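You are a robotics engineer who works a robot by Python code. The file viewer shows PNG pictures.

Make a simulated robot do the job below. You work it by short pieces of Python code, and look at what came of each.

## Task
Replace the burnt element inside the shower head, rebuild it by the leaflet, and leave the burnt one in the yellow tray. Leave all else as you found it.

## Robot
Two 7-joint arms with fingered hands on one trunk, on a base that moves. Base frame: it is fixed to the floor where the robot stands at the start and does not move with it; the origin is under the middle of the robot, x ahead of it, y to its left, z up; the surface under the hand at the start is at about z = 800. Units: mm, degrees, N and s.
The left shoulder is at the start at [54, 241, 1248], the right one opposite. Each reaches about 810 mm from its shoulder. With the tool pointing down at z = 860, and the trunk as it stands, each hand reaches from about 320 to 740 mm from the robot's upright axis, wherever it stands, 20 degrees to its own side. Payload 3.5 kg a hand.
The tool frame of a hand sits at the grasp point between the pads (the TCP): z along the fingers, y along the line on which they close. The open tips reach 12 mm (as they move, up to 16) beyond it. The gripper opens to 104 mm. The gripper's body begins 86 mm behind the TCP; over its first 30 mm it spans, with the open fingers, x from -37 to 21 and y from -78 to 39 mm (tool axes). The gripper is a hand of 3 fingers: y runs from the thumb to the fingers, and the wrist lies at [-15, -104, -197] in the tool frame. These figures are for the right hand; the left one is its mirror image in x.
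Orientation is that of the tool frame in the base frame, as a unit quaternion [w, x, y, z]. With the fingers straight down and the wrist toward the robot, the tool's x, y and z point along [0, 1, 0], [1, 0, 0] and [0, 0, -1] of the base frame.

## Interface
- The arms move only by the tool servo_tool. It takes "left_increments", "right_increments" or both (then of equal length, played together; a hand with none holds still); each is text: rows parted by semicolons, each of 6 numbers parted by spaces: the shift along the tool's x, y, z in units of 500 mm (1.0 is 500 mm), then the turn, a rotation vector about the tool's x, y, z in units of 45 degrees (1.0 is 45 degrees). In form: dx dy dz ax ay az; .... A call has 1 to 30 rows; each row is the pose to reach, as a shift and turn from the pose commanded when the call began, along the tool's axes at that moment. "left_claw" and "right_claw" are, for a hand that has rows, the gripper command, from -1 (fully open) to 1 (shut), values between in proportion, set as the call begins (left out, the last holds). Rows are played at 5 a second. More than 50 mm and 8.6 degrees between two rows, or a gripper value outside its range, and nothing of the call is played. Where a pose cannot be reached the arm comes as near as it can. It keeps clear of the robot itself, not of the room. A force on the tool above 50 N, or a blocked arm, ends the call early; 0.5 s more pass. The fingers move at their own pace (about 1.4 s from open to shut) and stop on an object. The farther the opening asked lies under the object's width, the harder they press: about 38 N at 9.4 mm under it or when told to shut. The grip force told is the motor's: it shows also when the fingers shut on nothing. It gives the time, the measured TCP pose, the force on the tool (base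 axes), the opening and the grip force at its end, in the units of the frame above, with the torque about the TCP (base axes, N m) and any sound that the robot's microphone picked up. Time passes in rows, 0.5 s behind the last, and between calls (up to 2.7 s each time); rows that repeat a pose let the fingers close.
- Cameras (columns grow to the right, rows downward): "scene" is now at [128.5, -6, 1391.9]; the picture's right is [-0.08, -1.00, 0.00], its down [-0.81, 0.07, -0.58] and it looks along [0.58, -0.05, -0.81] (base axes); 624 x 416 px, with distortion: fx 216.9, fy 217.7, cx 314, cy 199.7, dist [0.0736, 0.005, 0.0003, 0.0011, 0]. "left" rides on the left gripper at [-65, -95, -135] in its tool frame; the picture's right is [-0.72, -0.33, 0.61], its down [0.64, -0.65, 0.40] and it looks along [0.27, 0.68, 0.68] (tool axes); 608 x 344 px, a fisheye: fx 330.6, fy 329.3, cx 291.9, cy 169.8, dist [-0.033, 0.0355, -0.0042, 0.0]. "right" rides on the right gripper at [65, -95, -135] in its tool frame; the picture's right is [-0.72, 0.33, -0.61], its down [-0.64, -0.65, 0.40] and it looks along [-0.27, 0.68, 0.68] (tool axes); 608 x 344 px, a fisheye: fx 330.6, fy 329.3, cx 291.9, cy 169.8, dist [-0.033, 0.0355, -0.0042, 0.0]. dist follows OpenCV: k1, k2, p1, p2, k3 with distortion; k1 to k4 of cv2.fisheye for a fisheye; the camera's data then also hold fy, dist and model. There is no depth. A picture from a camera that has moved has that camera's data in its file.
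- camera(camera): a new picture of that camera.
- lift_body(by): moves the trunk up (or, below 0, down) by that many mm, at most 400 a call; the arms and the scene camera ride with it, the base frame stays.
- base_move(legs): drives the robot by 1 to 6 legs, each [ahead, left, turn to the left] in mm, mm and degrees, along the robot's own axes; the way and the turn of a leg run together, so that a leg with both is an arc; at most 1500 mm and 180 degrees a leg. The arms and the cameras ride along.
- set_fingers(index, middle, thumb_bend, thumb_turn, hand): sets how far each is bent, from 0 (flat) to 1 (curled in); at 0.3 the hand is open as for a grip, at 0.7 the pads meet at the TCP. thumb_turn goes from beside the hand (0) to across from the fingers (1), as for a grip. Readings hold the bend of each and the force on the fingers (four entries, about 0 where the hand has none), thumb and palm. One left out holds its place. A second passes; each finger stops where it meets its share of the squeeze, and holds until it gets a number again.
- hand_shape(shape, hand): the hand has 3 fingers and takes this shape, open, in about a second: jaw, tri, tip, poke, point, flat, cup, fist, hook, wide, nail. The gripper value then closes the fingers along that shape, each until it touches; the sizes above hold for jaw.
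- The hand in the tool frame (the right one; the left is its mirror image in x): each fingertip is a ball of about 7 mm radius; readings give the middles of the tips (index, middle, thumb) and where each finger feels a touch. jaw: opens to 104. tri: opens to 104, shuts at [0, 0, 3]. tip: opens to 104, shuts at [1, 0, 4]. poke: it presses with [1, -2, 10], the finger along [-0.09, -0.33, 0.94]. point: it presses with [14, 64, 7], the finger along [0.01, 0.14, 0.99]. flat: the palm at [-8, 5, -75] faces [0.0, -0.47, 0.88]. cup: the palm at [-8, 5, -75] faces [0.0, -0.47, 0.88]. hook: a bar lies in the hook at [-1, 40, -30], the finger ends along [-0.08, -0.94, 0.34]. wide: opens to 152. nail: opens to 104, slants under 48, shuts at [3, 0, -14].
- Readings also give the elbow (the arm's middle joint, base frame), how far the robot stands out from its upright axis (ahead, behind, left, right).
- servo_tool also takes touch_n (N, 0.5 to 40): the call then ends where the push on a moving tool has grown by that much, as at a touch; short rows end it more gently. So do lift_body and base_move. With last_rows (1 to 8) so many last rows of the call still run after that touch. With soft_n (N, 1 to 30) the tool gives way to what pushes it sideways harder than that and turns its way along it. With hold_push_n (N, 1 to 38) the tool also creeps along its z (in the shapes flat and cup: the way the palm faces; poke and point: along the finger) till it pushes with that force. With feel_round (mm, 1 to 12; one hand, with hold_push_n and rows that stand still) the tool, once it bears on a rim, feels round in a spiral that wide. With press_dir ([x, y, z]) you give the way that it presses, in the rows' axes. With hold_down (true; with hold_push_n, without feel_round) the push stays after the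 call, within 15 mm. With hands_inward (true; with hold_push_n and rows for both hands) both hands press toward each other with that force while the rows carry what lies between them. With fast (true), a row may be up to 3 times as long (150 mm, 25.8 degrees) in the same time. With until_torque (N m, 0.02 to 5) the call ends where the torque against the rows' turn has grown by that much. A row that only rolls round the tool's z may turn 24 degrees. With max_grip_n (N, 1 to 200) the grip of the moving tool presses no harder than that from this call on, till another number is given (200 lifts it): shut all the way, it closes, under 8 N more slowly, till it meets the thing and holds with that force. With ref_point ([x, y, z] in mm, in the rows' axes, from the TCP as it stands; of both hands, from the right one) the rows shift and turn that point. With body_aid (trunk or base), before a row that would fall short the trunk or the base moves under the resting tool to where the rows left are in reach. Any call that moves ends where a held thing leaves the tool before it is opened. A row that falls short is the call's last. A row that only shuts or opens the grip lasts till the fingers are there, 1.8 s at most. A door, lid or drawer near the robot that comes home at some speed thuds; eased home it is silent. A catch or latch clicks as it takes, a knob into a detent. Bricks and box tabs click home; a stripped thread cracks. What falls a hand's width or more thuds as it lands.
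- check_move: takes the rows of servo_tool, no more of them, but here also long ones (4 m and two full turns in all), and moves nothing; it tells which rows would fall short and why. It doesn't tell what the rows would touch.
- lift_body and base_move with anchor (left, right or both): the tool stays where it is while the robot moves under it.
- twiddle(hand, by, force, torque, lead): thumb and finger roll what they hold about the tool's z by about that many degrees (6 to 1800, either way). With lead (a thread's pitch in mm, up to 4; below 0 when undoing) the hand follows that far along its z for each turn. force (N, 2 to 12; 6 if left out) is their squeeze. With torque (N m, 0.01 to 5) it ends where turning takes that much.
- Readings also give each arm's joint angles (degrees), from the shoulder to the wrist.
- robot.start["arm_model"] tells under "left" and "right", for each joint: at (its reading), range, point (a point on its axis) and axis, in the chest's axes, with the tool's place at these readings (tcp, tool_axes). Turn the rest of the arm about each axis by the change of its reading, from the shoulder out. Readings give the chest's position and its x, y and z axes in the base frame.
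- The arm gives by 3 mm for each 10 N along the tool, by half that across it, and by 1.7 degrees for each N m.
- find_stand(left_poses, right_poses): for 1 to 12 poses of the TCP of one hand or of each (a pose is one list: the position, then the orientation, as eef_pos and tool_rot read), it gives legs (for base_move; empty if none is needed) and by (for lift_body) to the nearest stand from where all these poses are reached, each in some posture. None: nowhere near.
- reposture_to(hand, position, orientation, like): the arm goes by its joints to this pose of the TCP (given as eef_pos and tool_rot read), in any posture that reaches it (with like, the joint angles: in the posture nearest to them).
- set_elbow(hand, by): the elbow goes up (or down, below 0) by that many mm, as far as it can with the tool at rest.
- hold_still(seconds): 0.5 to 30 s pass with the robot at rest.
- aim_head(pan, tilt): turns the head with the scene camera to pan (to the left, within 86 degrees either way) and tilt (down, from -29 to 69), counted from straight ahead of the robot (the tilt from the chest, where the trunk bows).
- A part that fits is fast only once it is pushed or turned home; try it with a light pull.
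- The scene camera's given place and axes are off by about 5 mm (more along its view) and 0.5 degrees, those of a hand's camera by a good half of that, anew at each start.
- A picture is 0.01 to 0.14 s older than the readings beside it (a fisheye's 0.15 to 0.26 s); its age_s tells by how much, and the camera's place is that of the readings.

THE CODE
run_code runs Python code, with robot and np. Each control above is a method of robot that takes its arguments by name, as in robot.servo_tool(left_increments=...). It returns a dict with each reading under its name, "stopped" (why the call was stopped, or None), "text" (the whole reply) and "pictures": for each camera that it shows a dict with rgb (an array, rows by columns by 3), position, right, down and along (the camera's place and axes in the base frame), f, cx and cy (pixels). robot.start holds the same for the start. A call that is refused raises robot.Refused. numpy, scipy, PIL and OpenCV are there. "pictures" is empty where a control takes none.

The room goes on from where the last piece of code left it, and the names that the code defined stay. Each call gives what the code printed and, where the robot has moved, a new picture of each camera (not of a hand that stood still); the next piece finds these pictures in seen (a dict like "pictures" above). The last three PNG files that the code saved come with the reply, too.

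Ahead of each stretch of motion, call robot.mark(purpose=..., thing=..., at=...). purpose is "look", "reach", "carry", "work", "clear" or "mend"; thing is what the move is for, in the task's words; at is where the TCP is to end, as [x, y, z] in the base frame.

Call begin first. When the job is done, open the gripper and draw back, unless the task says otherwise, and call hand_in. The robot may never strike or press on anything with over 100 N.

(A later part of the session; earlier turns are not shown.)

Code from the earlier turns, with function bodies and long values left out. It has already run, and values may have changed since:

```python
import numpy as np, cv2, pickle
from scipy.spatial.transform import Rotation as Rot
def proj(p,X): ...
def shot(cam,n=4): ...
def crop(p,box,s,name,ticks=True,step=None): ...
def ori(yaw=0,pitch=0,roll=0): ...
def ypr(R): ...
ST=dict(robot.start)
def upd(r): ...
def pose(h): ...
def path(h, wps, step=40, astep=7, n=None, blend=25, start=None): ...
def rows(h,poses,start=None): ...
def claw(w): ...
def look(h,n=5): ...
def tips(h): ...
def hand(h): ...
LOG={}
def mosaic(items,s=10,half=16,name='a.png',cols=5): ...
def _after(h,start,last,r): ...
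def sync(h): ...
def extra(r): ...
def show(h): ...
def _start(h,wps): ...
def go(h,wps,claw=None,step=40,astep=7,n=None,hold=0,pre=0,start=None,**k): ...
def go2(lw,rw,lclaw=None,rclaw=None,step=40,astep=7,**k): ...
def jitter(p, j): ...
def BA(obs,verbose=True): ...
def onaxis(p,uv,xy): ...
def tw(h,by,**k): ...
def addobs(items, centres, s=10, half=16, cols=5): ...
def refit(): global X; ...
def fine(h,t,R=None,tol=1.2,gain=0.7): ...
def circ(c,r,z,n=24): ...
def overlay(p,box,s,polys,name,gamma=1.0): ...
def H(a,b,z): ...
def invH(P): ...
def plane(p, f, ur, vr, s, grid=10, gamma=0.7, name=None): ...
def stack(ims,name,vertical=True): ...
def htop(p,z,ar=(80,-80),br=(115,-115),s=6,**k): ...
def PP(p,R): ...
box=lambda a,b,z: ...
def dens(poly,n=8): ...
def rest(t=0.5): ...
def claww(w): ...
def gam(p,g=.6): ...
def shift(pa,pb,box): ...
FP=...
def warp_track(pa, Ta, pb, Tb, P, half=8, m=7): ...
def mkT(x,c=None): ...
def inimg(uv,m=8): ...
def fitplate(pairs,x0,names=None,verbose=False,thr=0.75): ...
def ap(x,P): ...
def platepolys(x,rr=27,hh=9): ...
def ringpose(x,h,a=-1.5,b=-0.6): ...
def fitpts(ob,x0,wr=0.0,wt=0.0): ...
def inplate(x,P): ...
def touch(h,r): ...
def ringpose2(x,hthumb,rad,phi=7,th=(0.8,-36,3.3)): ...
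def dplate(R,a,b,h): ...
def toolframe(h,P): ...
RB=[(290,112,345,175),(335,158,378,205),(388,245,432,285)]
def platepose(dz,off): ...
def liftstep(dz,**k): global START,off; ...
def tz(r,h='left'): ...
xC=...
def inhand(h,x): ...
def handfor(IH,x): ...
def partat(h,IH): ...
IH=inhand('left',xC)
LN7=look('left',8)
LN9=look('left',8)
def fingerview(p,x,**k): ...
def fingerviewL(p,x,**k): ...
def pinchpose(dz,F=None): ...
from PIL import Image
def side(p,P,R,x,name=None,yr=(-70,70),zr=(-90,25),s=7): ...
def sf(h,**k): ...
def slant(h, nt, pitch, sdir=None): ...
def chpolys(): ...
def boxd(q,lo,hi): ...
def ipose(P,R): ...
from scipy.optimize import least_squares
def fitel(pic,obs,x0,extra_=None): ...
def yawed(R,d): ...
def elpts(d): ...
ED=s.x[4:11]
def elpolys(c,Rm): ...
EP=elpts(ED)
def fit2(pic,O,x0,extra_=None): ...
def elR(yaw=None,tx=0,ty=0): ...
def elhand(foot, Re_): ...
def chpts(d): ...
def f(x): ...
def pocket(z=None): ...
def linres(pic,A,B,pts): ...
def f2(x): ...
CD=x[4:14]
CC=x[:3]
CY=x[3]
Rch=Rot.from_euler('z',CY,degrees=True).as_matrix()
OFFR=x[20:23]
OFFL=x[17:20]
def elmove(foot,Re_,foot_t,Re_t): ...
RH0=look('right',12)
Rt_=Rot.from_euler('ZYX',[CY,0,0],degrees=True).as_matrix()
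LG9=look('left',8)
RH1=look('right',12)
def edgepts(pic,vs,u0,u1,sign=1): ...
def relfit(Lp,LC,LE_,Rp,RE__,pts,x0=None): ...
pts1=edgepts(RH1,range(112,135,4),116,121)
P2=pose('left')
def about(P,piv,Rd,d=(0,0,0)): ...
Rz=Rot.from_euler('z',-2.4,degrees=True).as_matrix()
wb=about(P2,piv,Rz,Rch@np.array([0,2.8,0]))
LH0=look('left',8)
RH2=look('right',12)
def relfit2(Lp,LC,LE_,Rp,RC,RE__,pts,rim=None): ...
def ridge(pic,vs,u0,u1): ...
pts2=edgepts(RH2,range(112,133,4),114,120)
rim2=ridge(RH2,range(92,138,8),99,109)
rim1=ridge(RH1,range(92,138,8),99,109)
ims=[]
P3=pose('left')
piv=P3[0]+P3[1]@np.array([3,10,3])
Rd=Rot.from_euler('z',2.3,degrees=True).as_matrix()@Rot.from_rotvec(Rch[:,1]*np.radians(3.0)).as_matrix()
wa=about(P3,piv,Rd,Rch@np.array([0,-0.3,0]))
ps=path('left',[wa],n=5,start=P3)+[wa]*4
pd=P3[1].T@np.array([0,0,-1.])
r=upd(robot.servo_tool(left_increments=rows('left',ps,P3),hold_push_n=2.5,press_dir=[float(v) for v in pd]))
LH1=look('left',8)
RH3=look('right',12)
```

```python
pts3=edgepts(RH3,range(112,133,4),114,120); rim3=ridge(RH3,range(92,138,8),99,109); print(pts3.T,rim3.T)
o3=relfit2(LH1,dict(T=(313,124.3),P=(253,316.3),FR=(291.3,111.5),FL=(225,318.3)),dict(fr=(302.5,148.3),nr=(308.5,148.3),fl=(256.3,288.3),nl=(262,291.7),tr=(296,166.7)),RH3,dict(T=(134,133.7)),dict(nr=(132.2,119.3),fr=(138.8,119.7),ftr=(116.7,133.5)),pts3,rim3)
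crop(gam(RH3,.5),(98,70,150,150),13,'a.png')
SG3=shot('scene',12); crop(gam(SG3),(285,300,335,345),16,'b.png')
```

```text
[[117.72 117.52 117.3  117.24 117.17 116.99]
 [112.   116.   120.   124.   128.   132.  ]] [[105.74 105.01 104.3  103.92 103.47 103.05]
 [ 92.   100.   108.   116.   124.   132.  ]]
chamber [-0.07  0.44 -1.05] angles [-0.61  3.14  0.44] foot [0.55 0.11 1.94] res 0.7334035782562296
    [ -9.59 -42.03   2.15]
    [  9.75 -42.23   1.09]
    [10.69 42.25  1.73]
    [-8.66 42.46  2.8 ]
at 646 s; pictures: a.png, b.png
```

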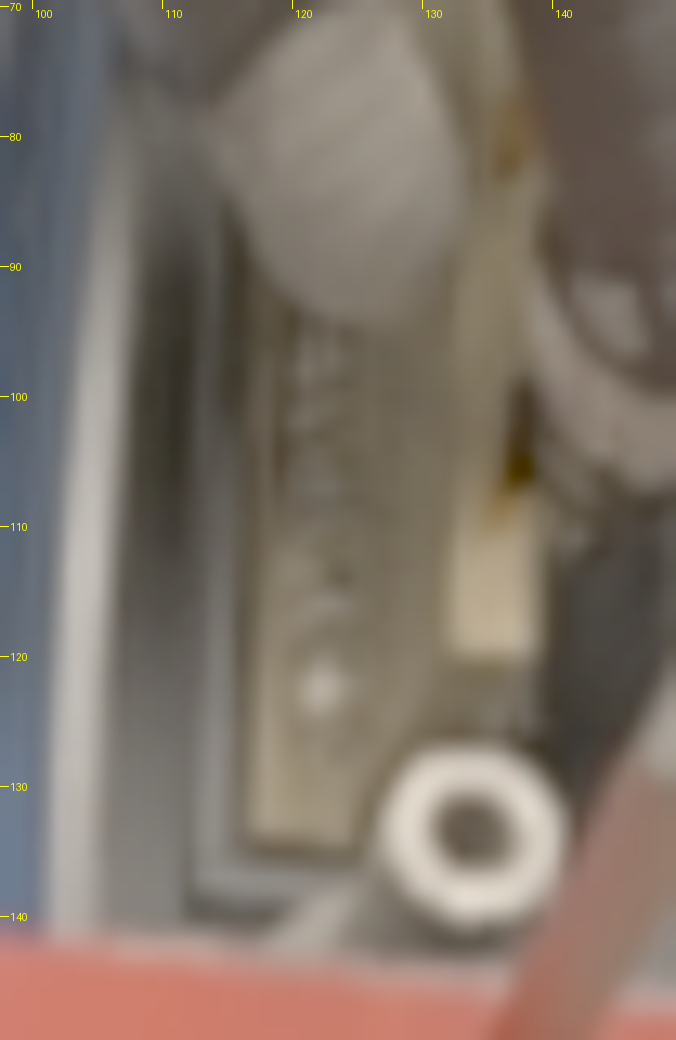

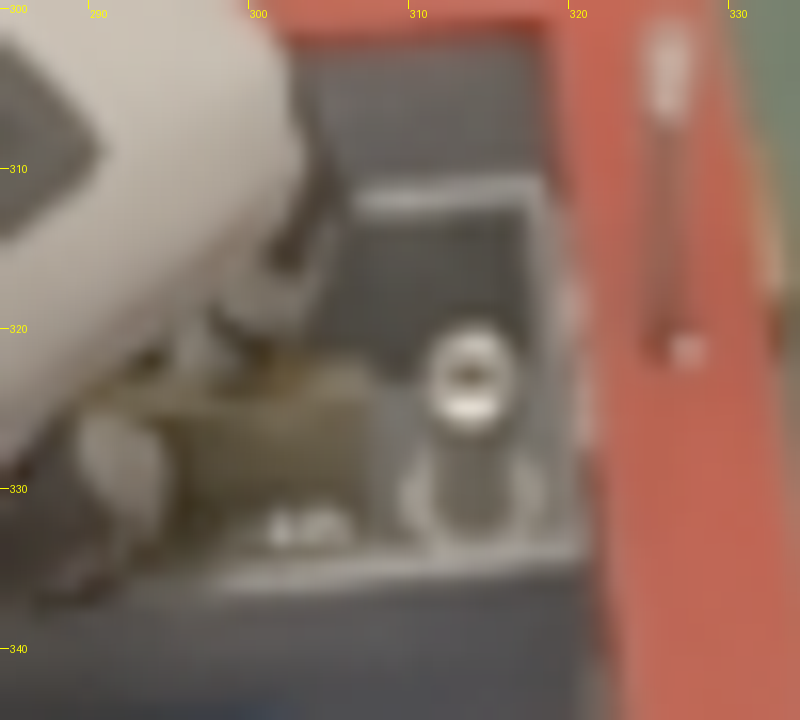

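```python
P4=pose('left')
robot.mark(purpose='clear',thing='new element',at=list(np.round(P4[0]+[-2,0,30],1)))
sf('left',index=.485,middle=.615)
RH4=look('right',8)
r=go('left',[(P4[0]+[-0.6,0,3],P4[1]),(P4[0]+[-1.5,0,10],P4[1]),(P4[0]+[0,-2,32],ori(-45,12,3))],step=6,touch_n=4,hold=1,start=P4)
hand('left')
LH2=look('left',8); RH5=look('right',12)
ims=[]
for pic in (RH4,RH5):
    overlay(pic,(95,30,175,155),8,[a+OFFR for a in elpolys(CC+[0,0.4,ED[2]],Rt_)],'t.png',.55); ims.append(Image.open('t.png').copy())
stack(ims,'b.png',vertical=False)
crop(gam(LH2,.6),(245,100,425,344),4.5,'a.png')
```

```text
left p [524.9  13.9 851.2] ypr [-43.12   8.91  11.83] F [-3.3, 1.1, 2.1] T [-0.01, -0.03, -0.01] w 12.9 g 4.4 | t 647.5
   tips [[-6.7, 36.8, 4.4], [13.0, 17.2, 5.0], [-3.6, 9.0, -3.7]] ff [0.2, 5.6, 0.1, 0.0, 4.1, 0.1]
    bend [0.48, 0.62, 0.79, 1.0]
    ['left_touch: [-, [17.8, 36.2, -1.3], [-7.7, -9.3, -12.5]]']
left p [524.5  13.9 857.4] ypr [-43.12   8.91  11.83] F [0.2, 0.5, -0.4] T [-0.01, -0.01, 0.01] w 13.9 g 0.6 | t 648.7
   >> stopped in row 4 (left hand): the held thing left the tool; the commanded pose is now the measured one
   tips [[-6.7, 36.8, 4.4], [13.0, 16.6, 4.7], [-5.2, 8.1, -3.6]] ff [0.0, 0.2, 0.1, 0.0, 0.2, 0.1]
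at 649 s; pictures: scene, left, t.png, b.png, a.png
```

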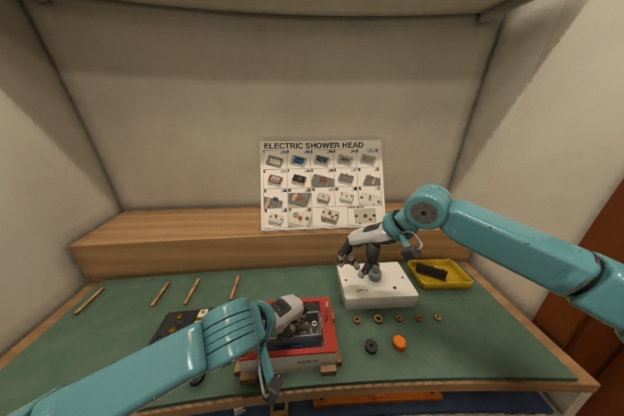

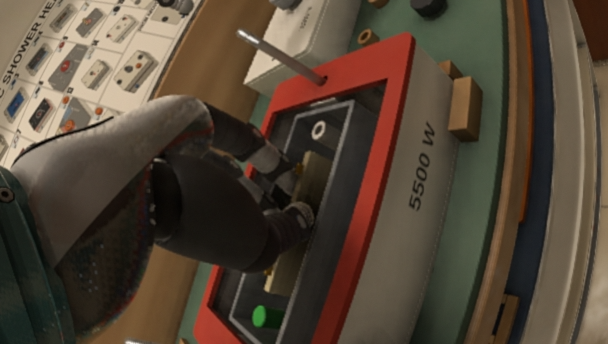

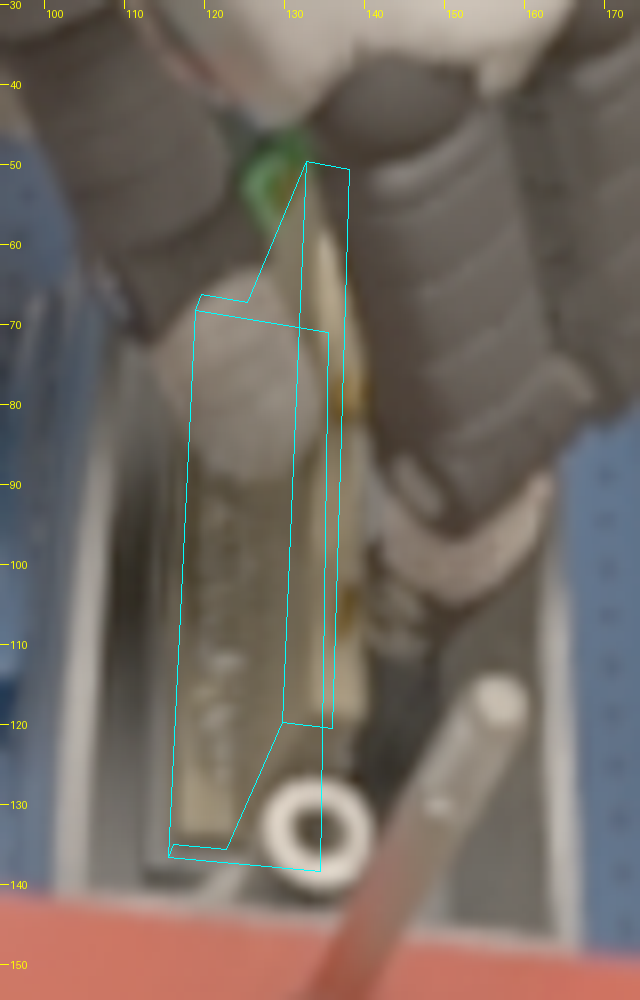

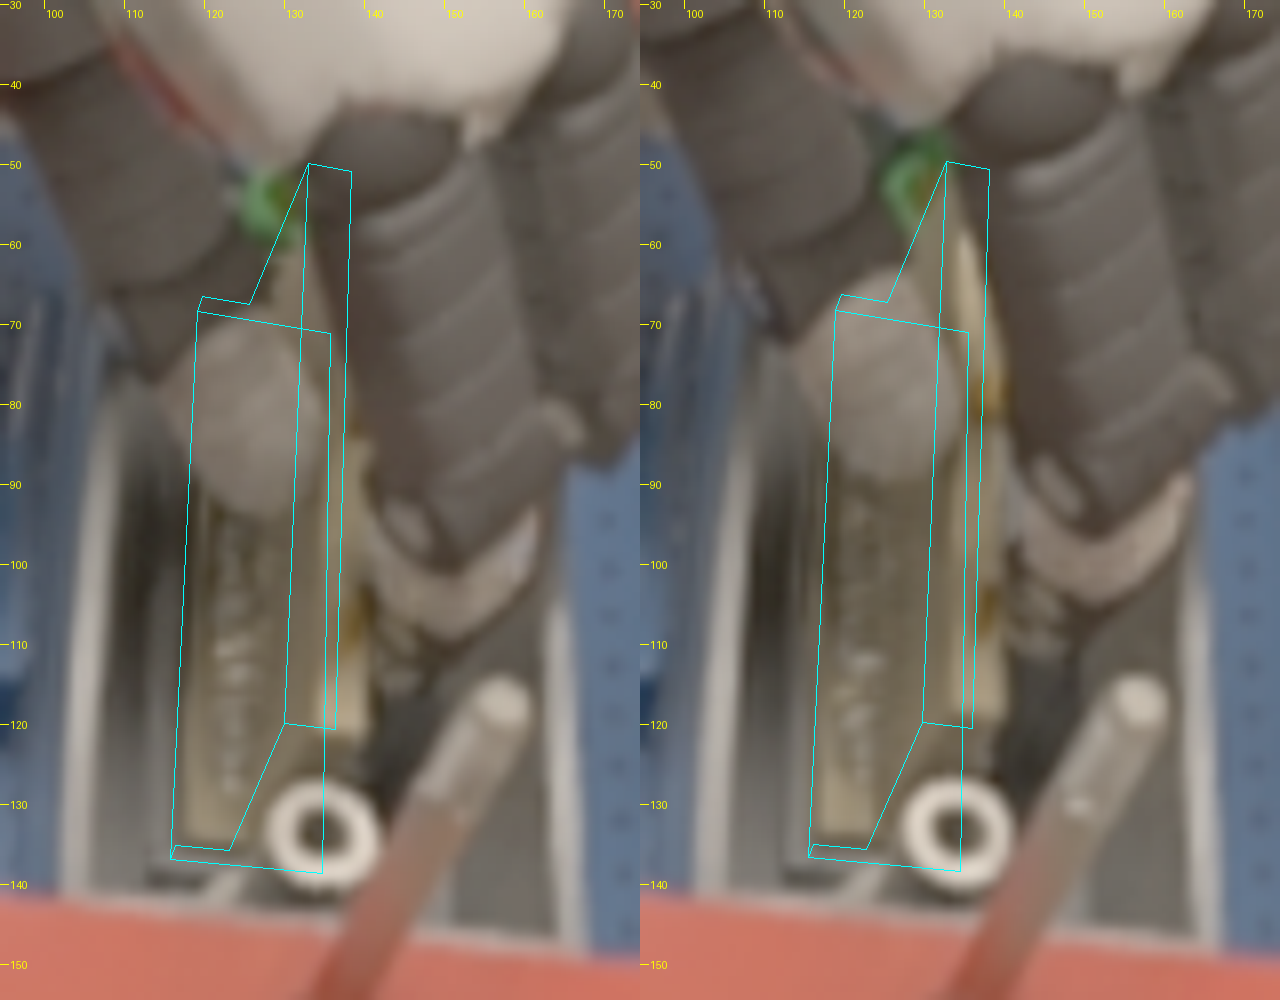

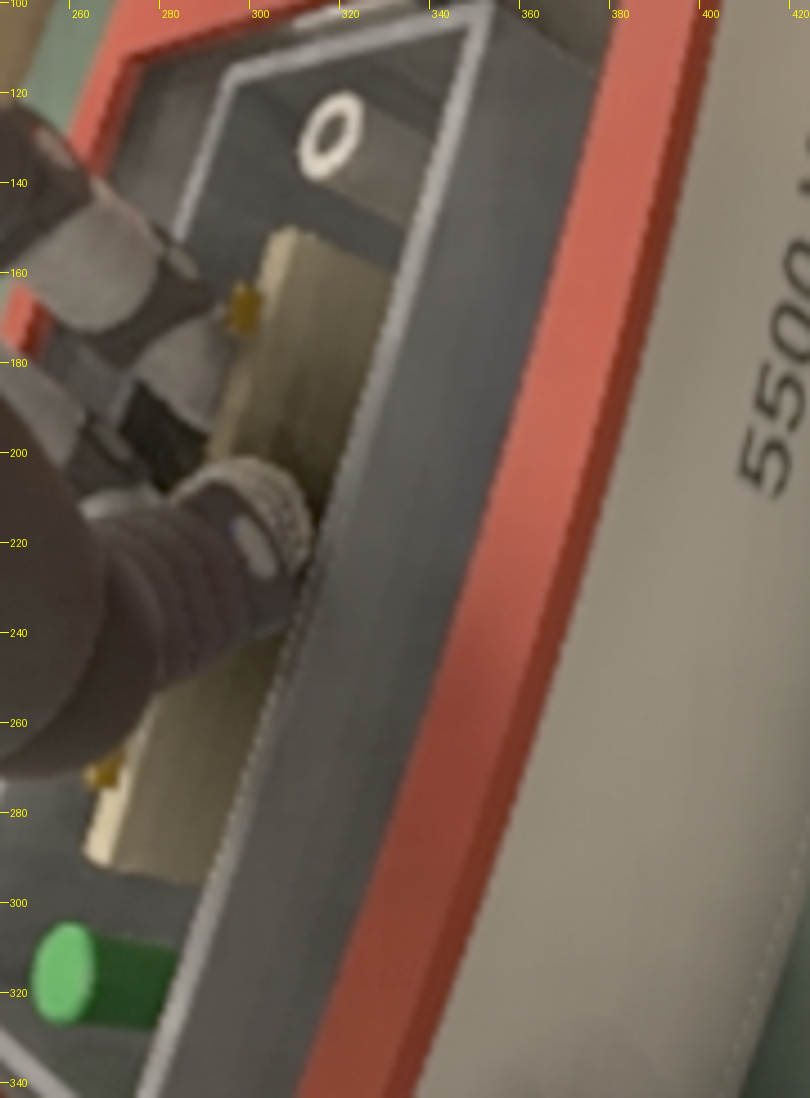

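```python
P5=pose('left')
robot.mark(purpose='clear',thing='new element',at=list(np.round(P5[0]+[0,-2,26],1)))
sf('left',thumb_bend=.74,middle=.60)
RH6=look('right',8)
r=go('left',[(P5[0]+[0,0,8],P5[1]),(P5[0]+[1,-2,26],ori(-45,12,3))],step=7,hold=2,start=P5)
hand('left')
LH2=look('left',8); RH7=look('right',12)
ims=[]
for pic in (RH6,RH7):
    overlay(pic,(95,30,175,155),8,[a+OFFR for a in elpolys(CC+[0.8,0.4,ED[2]],Rt_)],'t.png',.55); ims.append(Image.open('t.png').copy())
stack(ims,'b.png',vertical=False)
crop(gam(LH2,.6),(245,100,425,344),4.5,'a.png')
```

```text
left p [524.6  13.7 857.6] ypr [-43.11   8.8   11.87] F [1.7, -0.7, -0.2] T [0.02, 0.03, 0.0] w 23.3 g 0.4 | t 650.1
   tips [[-6.7, 36.8, 4.4], [10.5, 20.6, 3.9], [-2.1, -2.2, -0.7]] ff [0.1, 0.0, 0.0, 0.0, 0.7, 0.0]
    bend [0.48, 0.6, 0.74, 1.0]
    ['left_touch: [-, -, [-5.8, -14.9, -7.4]]']
left p [524.1  12.3 884.9] ypr [-44.86  11.9    2.9 ] F [-0.3, -0.1, 0.2] T [-0.01, -0.01, 0.01] w 21.0 g 0.0 | t 651.8
   tips [[-6.3, 36.5, 3.3], [10.5, 20.6, 3.9], [-0.8, 0.0, 1.0]] ff [0.0, 0.0, 0.1, 0.1, 0.0, 0.1]
at 652 s; pictures: scene, left, t.png, b.png, a.png
```

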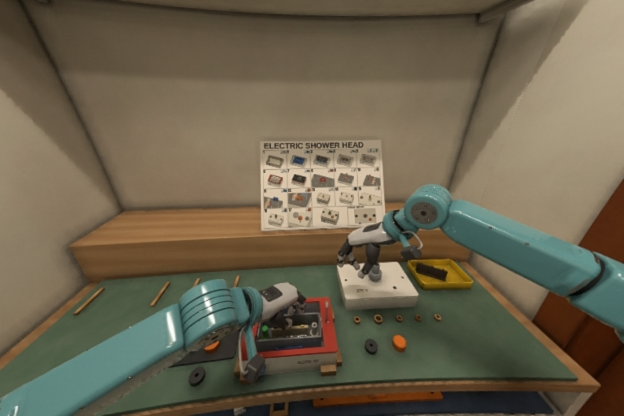

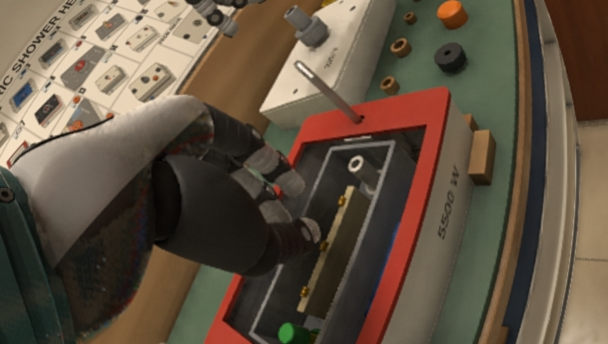

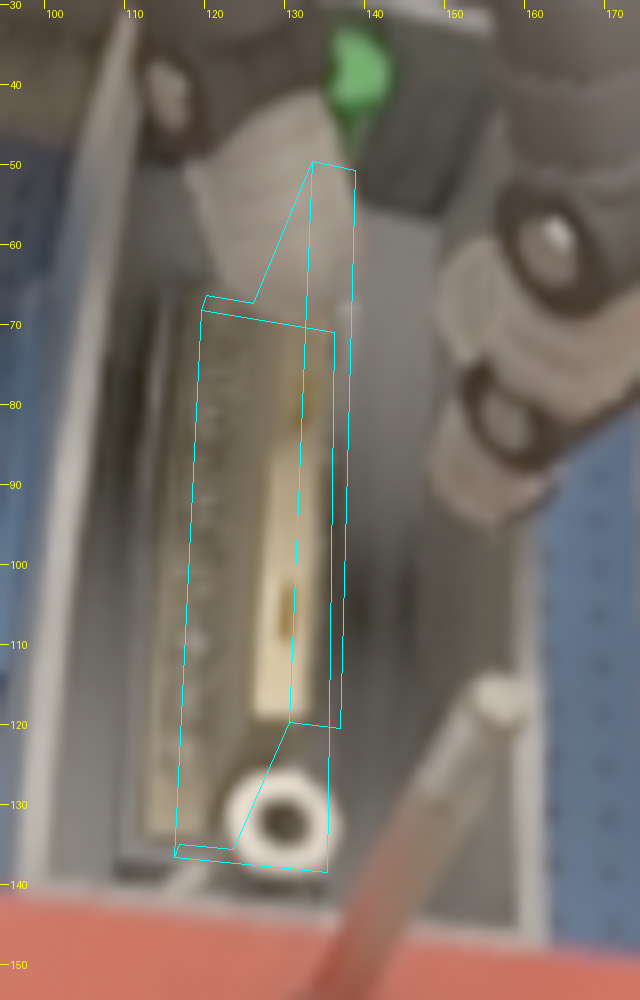

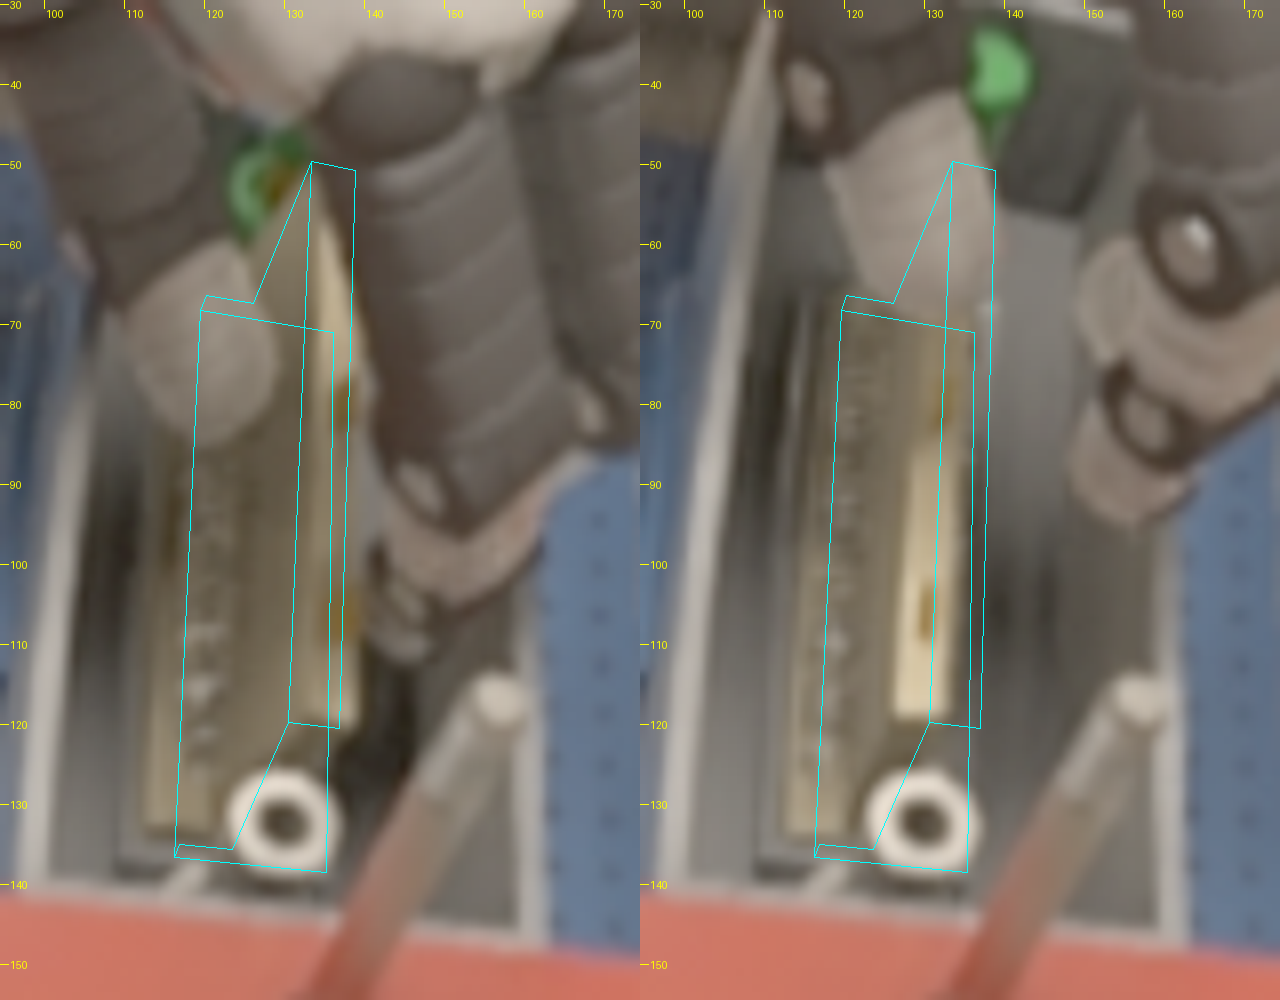

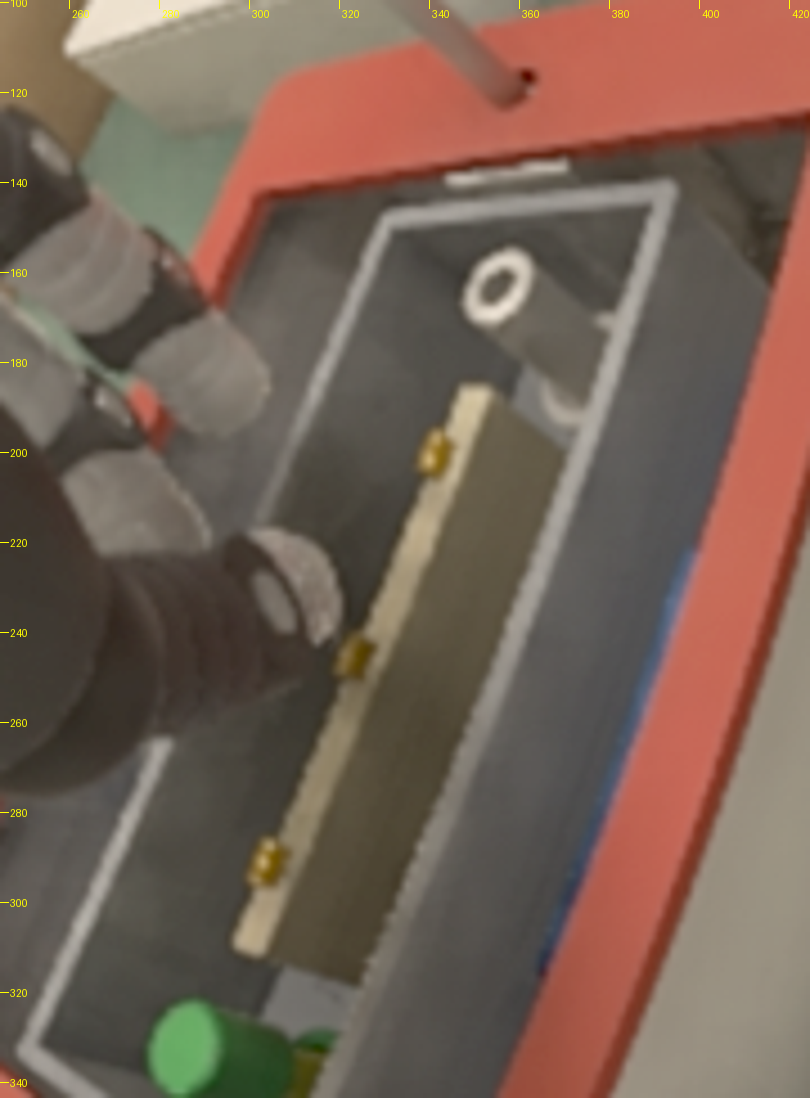

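```python
pts7=edgepts(RH7,range(104,133,4),110,117); rim7=ridge(RH7,range(92,138,8),95,106); print(pts7.T,rim7.T)
o7=relfit2(LH2,dict(T=(355.3,163.3),P=(285.8,332.3),FR=(330.5,148),NR=(393,141.7),FL=(250.3,332.3)),dict(fr=(347.3,184.7),nr=(354,185),fl=(296.3,309.3),nl=(303,312),tr=(341.3,200.3),tm=(323.3,245.3),tl=(303.7,291)),RH7,dict(T=(129.7,132.3)),dict(nr=(126.3,118.7),fr=(133,119.2),ftr=(112.7,133)),pts7,rim7)
print(invH(o7[0]),invH(o7[3]))
robot.mark(purpose='reach',thing='new element',at=list(np.round(pose('left')[0],1)))
r=upd(robot.hand_shape(shape='poke',hand='left')); show('left'); hand('left'); print(ST['left_bend']); extra(r)
LH3=look('left',6); RH8=look('right',8)
overlay(LH3,(205,100,425,344),4,[[q] for q in tips('left')],'a.png',.6)
overlay(RH8,(70,0,210,155),6,[[q] for q in tips('left')],'b.png',.6)
```

```text
[[114.45 114.19 113.49 113.39 113.27 113.14 113.2  112.96]
 [104.   108.   112.   116.   120.   124.   128.   132.  ]] [[102.9  101.96 101.1  100.15  99.54  98.99]
 [ 92.   100.   108.   116.   124.   132.  ]]
chamber [-1.8   1.49 -2.84] angles [1.02 0.45 0.61] foot [-1.11  0.13  0.37] res 0.6692324213850895
    [-10.04 -42.29  -0.  ]
    [  9.33 -41.94  -0.16]
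    [ 7.83 42.54  0.75]
    [-11.55  42.19   0.9 ]
[ -0.     0.63 855.91] [  0.86   0.83 823.92]
left p [524.   12.2 884.8] ypr [-44.86  11.9    2.9 ] F [0.5, -0.2, -1.2] T [0.03, -0.02, -0.02] w 0.1 g 0.0 | t 653.4
   tips [[-2.1, 1.8, 3.0], [9.3, -3.3, -41.8], [-13.7, 3.1, -38.3]] ff [0.0, 0.0, 0.1, 0.0, 0.0, 0.1]
[0.7, 0.9, 1.0, 0.88]
at 653 s; pictures: scene, left, a.png, b.png
```

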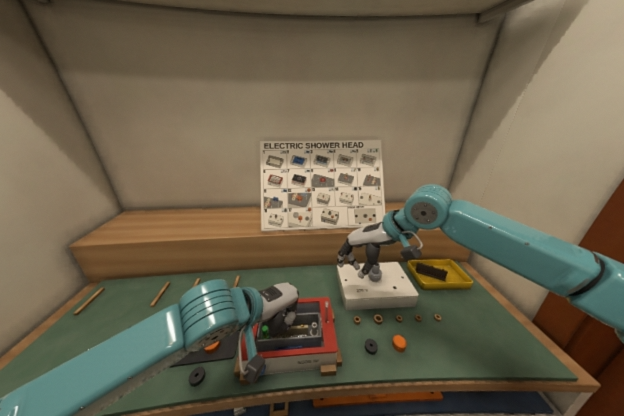

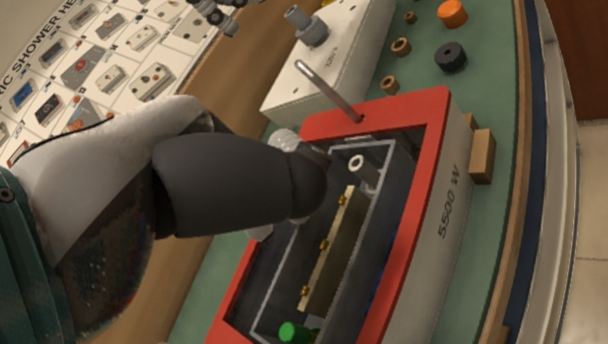

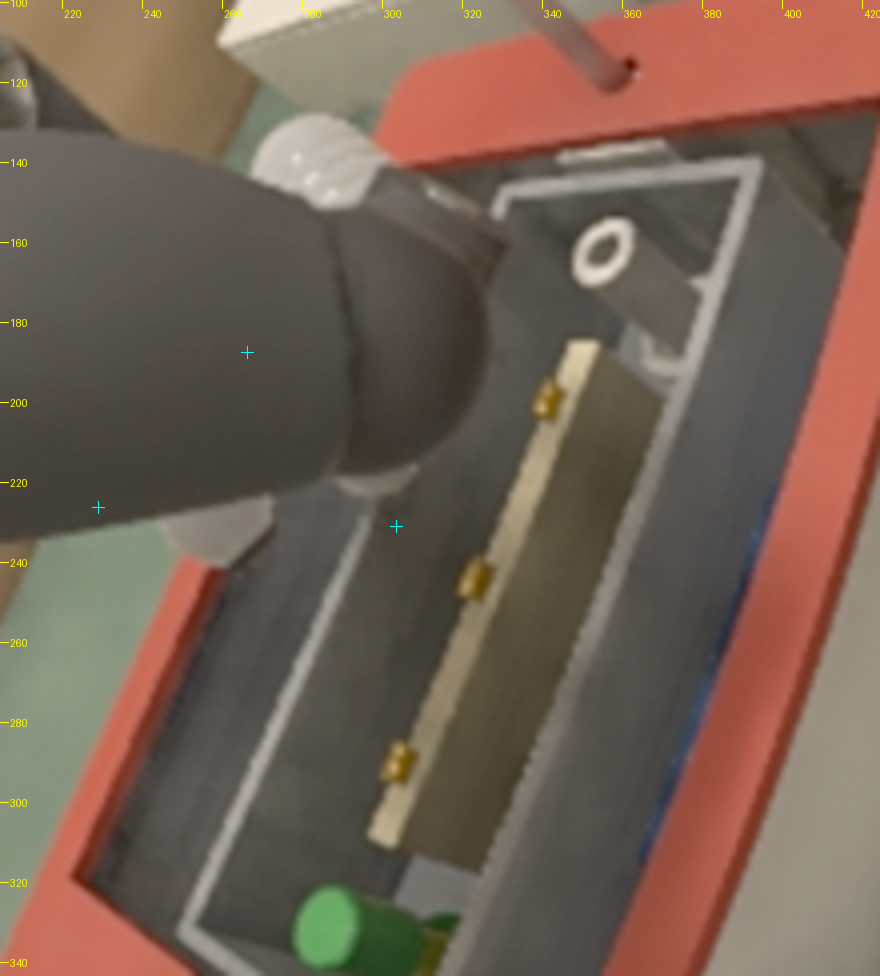

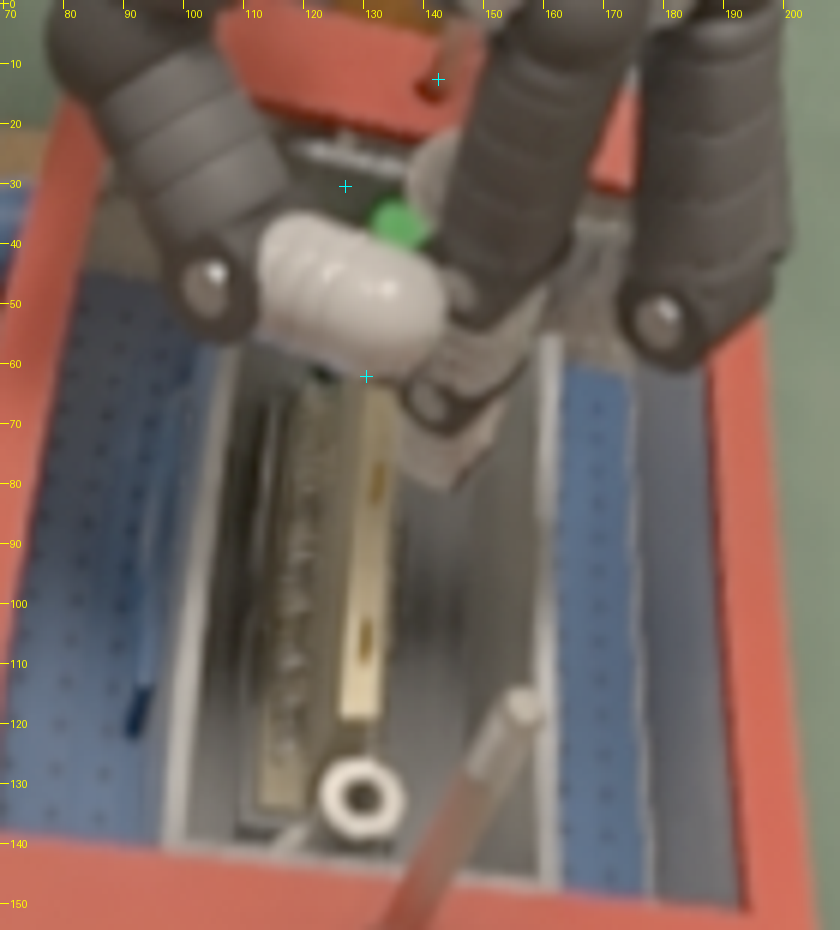

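```python
PK=np.array([-1,-2,10.]); RP_=ori(-45,16,3)
cE=o7[0]; ReE=o7[1]; aim=cE+ReE@np.array([0,-10,0])
tg=aim+[0,0,9]-RP_@PK
robot.mark(purpose='reach',thing='new element',at=list(np.round(tg,1)))
r=go('left',[(tg,RP_)],step=8,hold=3)
hand('left'); print(invH(tips('left')[0]),invH(pose('left')[0]+pose('left')[1]@PK),invH(aim))
LH3=look('left',6); RH8=look('right',8)
overlay(LH3,(225,120,405,330),4.5,[[q] for q in tips('left')[:1]]+[[aim,aim+[0,0,20]]],'a.png',.6)
overlay(RH8,(90,30,190,145),8,[[q+OFFR] for q in tips('left')[:1]]+[[aim+OFFR,aim+OFFR+[0,0,20]]],'b.png',.6)
```

```text
left p [534.4   0.9 874.6] ypr [-45.28  16.38   2.98] F [0.4, 0.6, -0.1] T [0.04, 0.02, 0.02] w 0.1 g 0.1 | t 654.8
   tips [[-1.9, -0.1, 2.5], [9.3, -4.4, -46.2], [-6.1, -2.9, -40.7]] ff [0.1, 0.0, 0.1, 0.1, 0.0, 0.0]
[  0.93  -9.69 872.08] [  2.01  -8.93 864.41] [  0.08  -9.37 855.81]
at 655 s; pictures: scene, left, a.png, b.png
```

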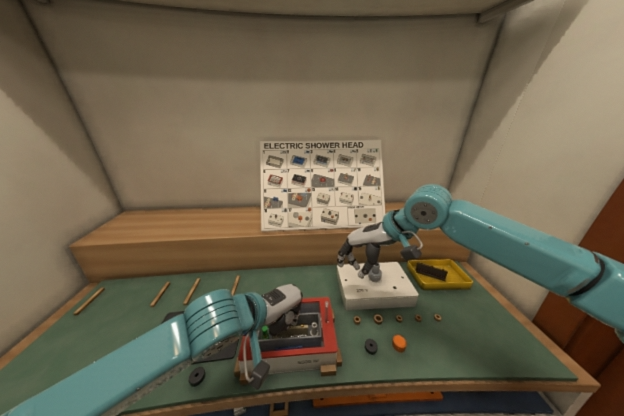

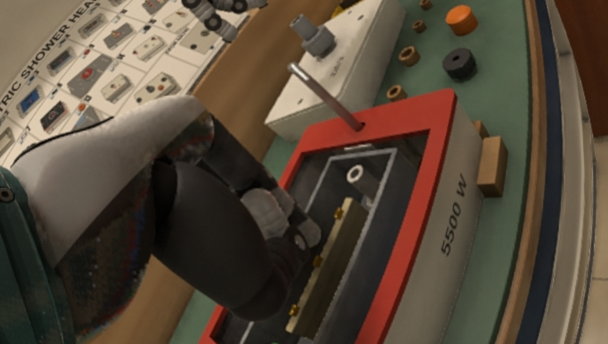

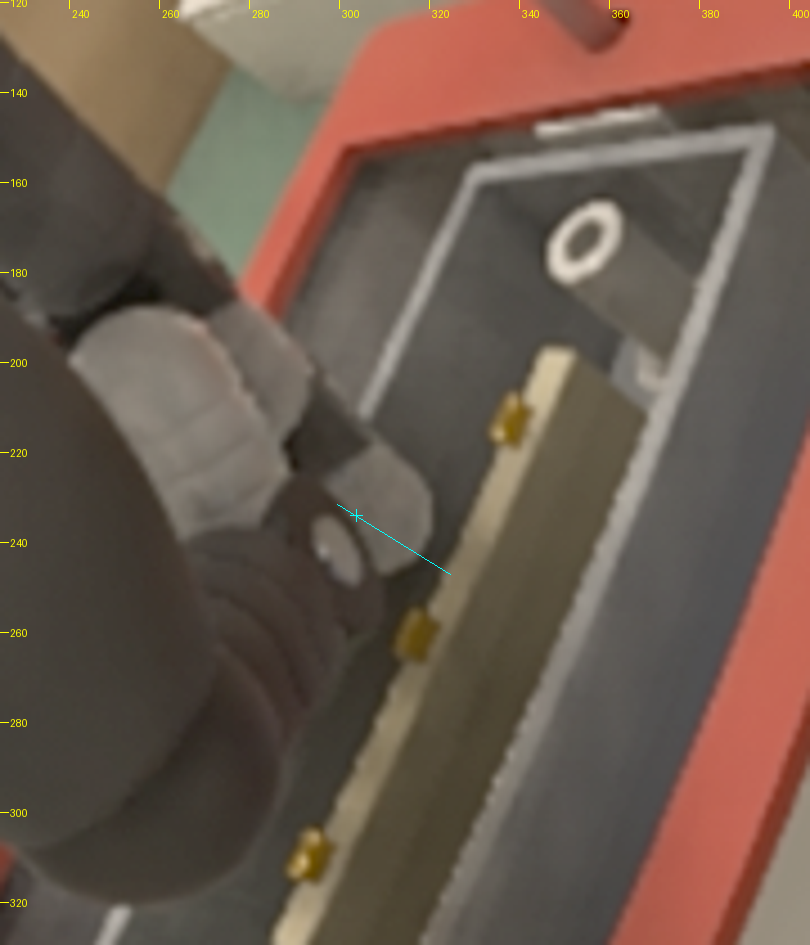

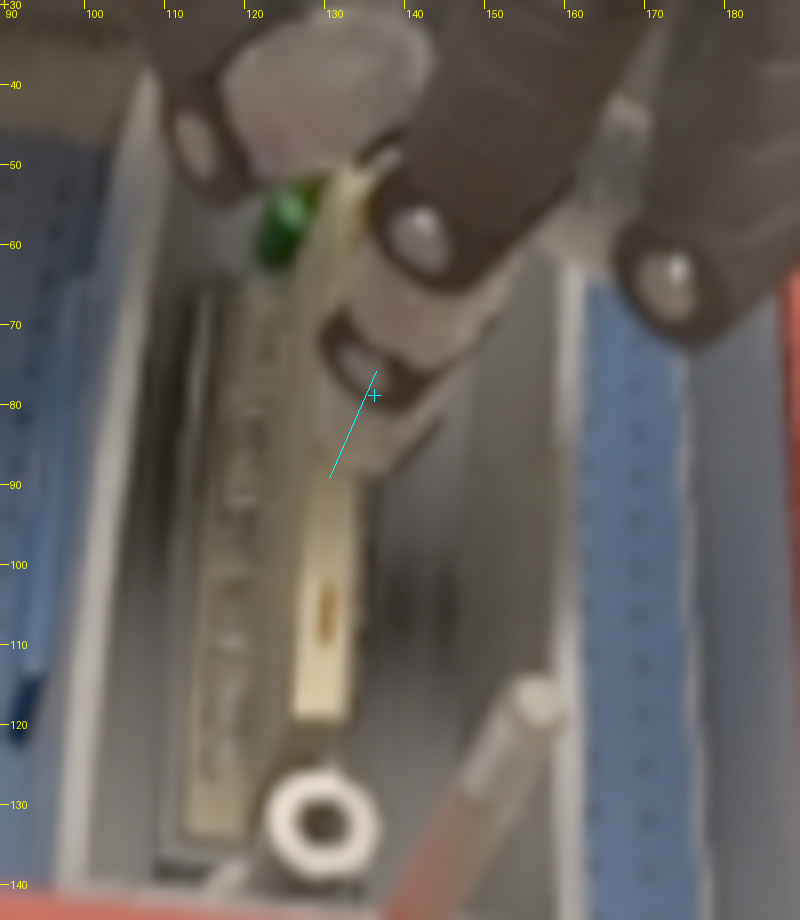

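```python
P6=pose('left')
robot.mark(purpose='work',thing='new element',at=list(np.round(P6[0]+[-1,0,-10],1)))
r=go('left',[(P6[0]+[-1.2,0,-6],P6[1]),(P6[0]+[-1.2,0,-17],P6[1])],step=2.5,touch_n=14,hold=1,start=P6)
hand('left'); touch('left',r); print(pose('left')[0]-P6[0])
RH9=look('right',8)
overlay(RH9,(90,30,190,145),8,[[aim+OFFR,aim+OFFR+[0,0,20]]],'b.png',.6)
```

```text
left p [533.3   0.2 863.6] ypr [-45.38  16.85   3.19] F [-0.2, 0.1, 13.6] T [-0.11, -0.03, -0.04] w 0.1 g 0.1 | t 657.0
   >> heard: snap
   tips [[-1.9, -0.1, 2.5], [9.3, -4.4, -46.2], [-6.1, -2.9, -40.7]] ff [13.2, 0.1, 0.0, 0.1, 0.0, 0.0]
    ['left_touch: [[-5.1, 3.4, 11.6], -, -]']
[ -1.1  -0.7 -11. ]
at 657 s; pictures: scene, left, b.png
```

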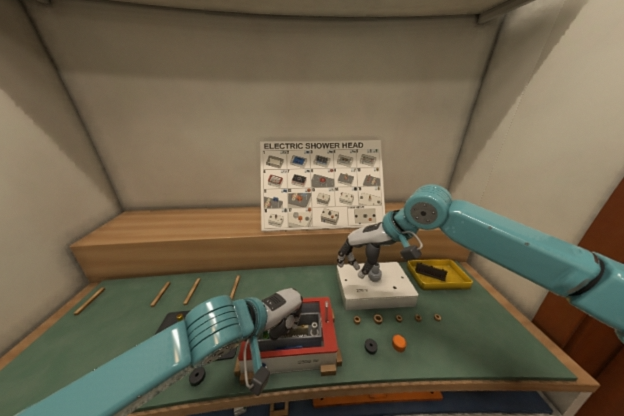

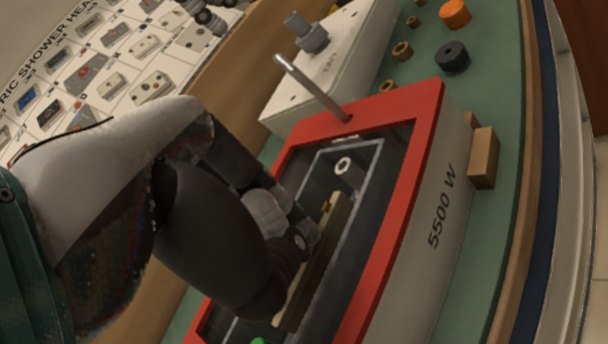

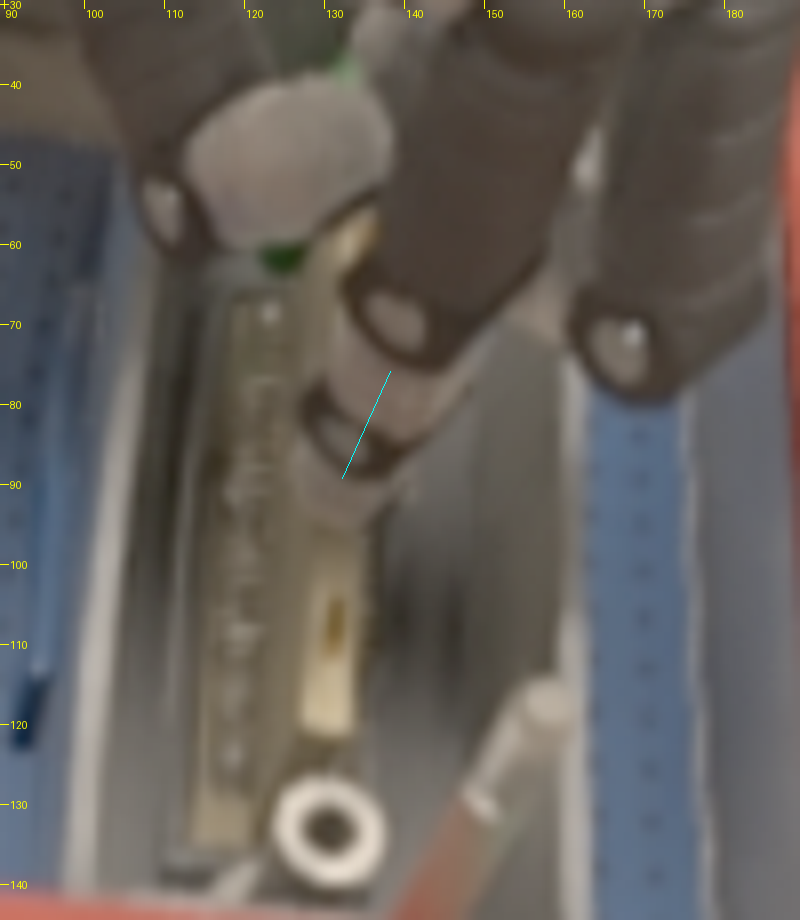

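```python
print(FP); print(RB); print(xC); print(IH)
for k in ['plate_put','plate_open','plate_up','plate_grip','plate_tips']:
    v=LOG[k]; print(k,v[0] if isinstance(v,tuple) else v, ypr(v[1]) if isinstance(v,tuple) and np.shape(v[1])==(3,3) else '')
stack([Image.fromarray(gam(LN7)['rgb']).resize((1216,688),Image.BICUBIC),Image.fromarray(gam(LN9)['rgb']).resize((1216,688),Image.BICUBIC)],'a.png')
```

```text
{'s1': array([564.64, -34.94, 893.94]), 's2': array([564.26, -45.97, 894.02]), 's3': array([564.08, -57.04, 893.55]), 'sh': array([495.12, -35.8 , 924.75]), 'p1': array([494.62,  11.06, 895.11]), 'p2': array([570.45,   8.13, 894.43]), 'st': array([532.21,   9.07, 899.52]), 'b2': array([533.84,  60.68, 896.3 ]), 'b3': array([565.82,  59.39, 896.3 ]), 'b1': array([501.87,  61.96, 896.3 ]), 'hR': array([529.37, -75.3 , 872.  ]), 'hL': array([535.79,  94.38, 872.  ])}
[(290, 112, 345, 175), (335, 158, 378, 205), (388, 245, 432, 285)]
[-18.1    1.38  72.53  -2.49  -2.78 -12.44]
(array([[ 0.99, -0.15, -0.05],
       [-0.15, -0.99, -0.  ],
       [-0.05,  0.01, -1.  ]]), array([-485.25,   91.6 ,  912.43]))
plate_put [580.9 229.  829.3] [-98.72  -0.23  -3.01]
plate_open [580.9 229.1 829.7] [-98.84  -0.33  -3.13]
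plate_up [580.1 228.5 861. ] [-98.84  -0.33  -3.13]
plate_grip [533.    4.6 867.6] [-2.27  0.33 -0.16]
plate_tips [[-6.3, 69.1, -1.5], [11.3, 69.1, -2.2], [-0.2, -70.6, -5.2]]
at 657 s; pictures: a.png
```

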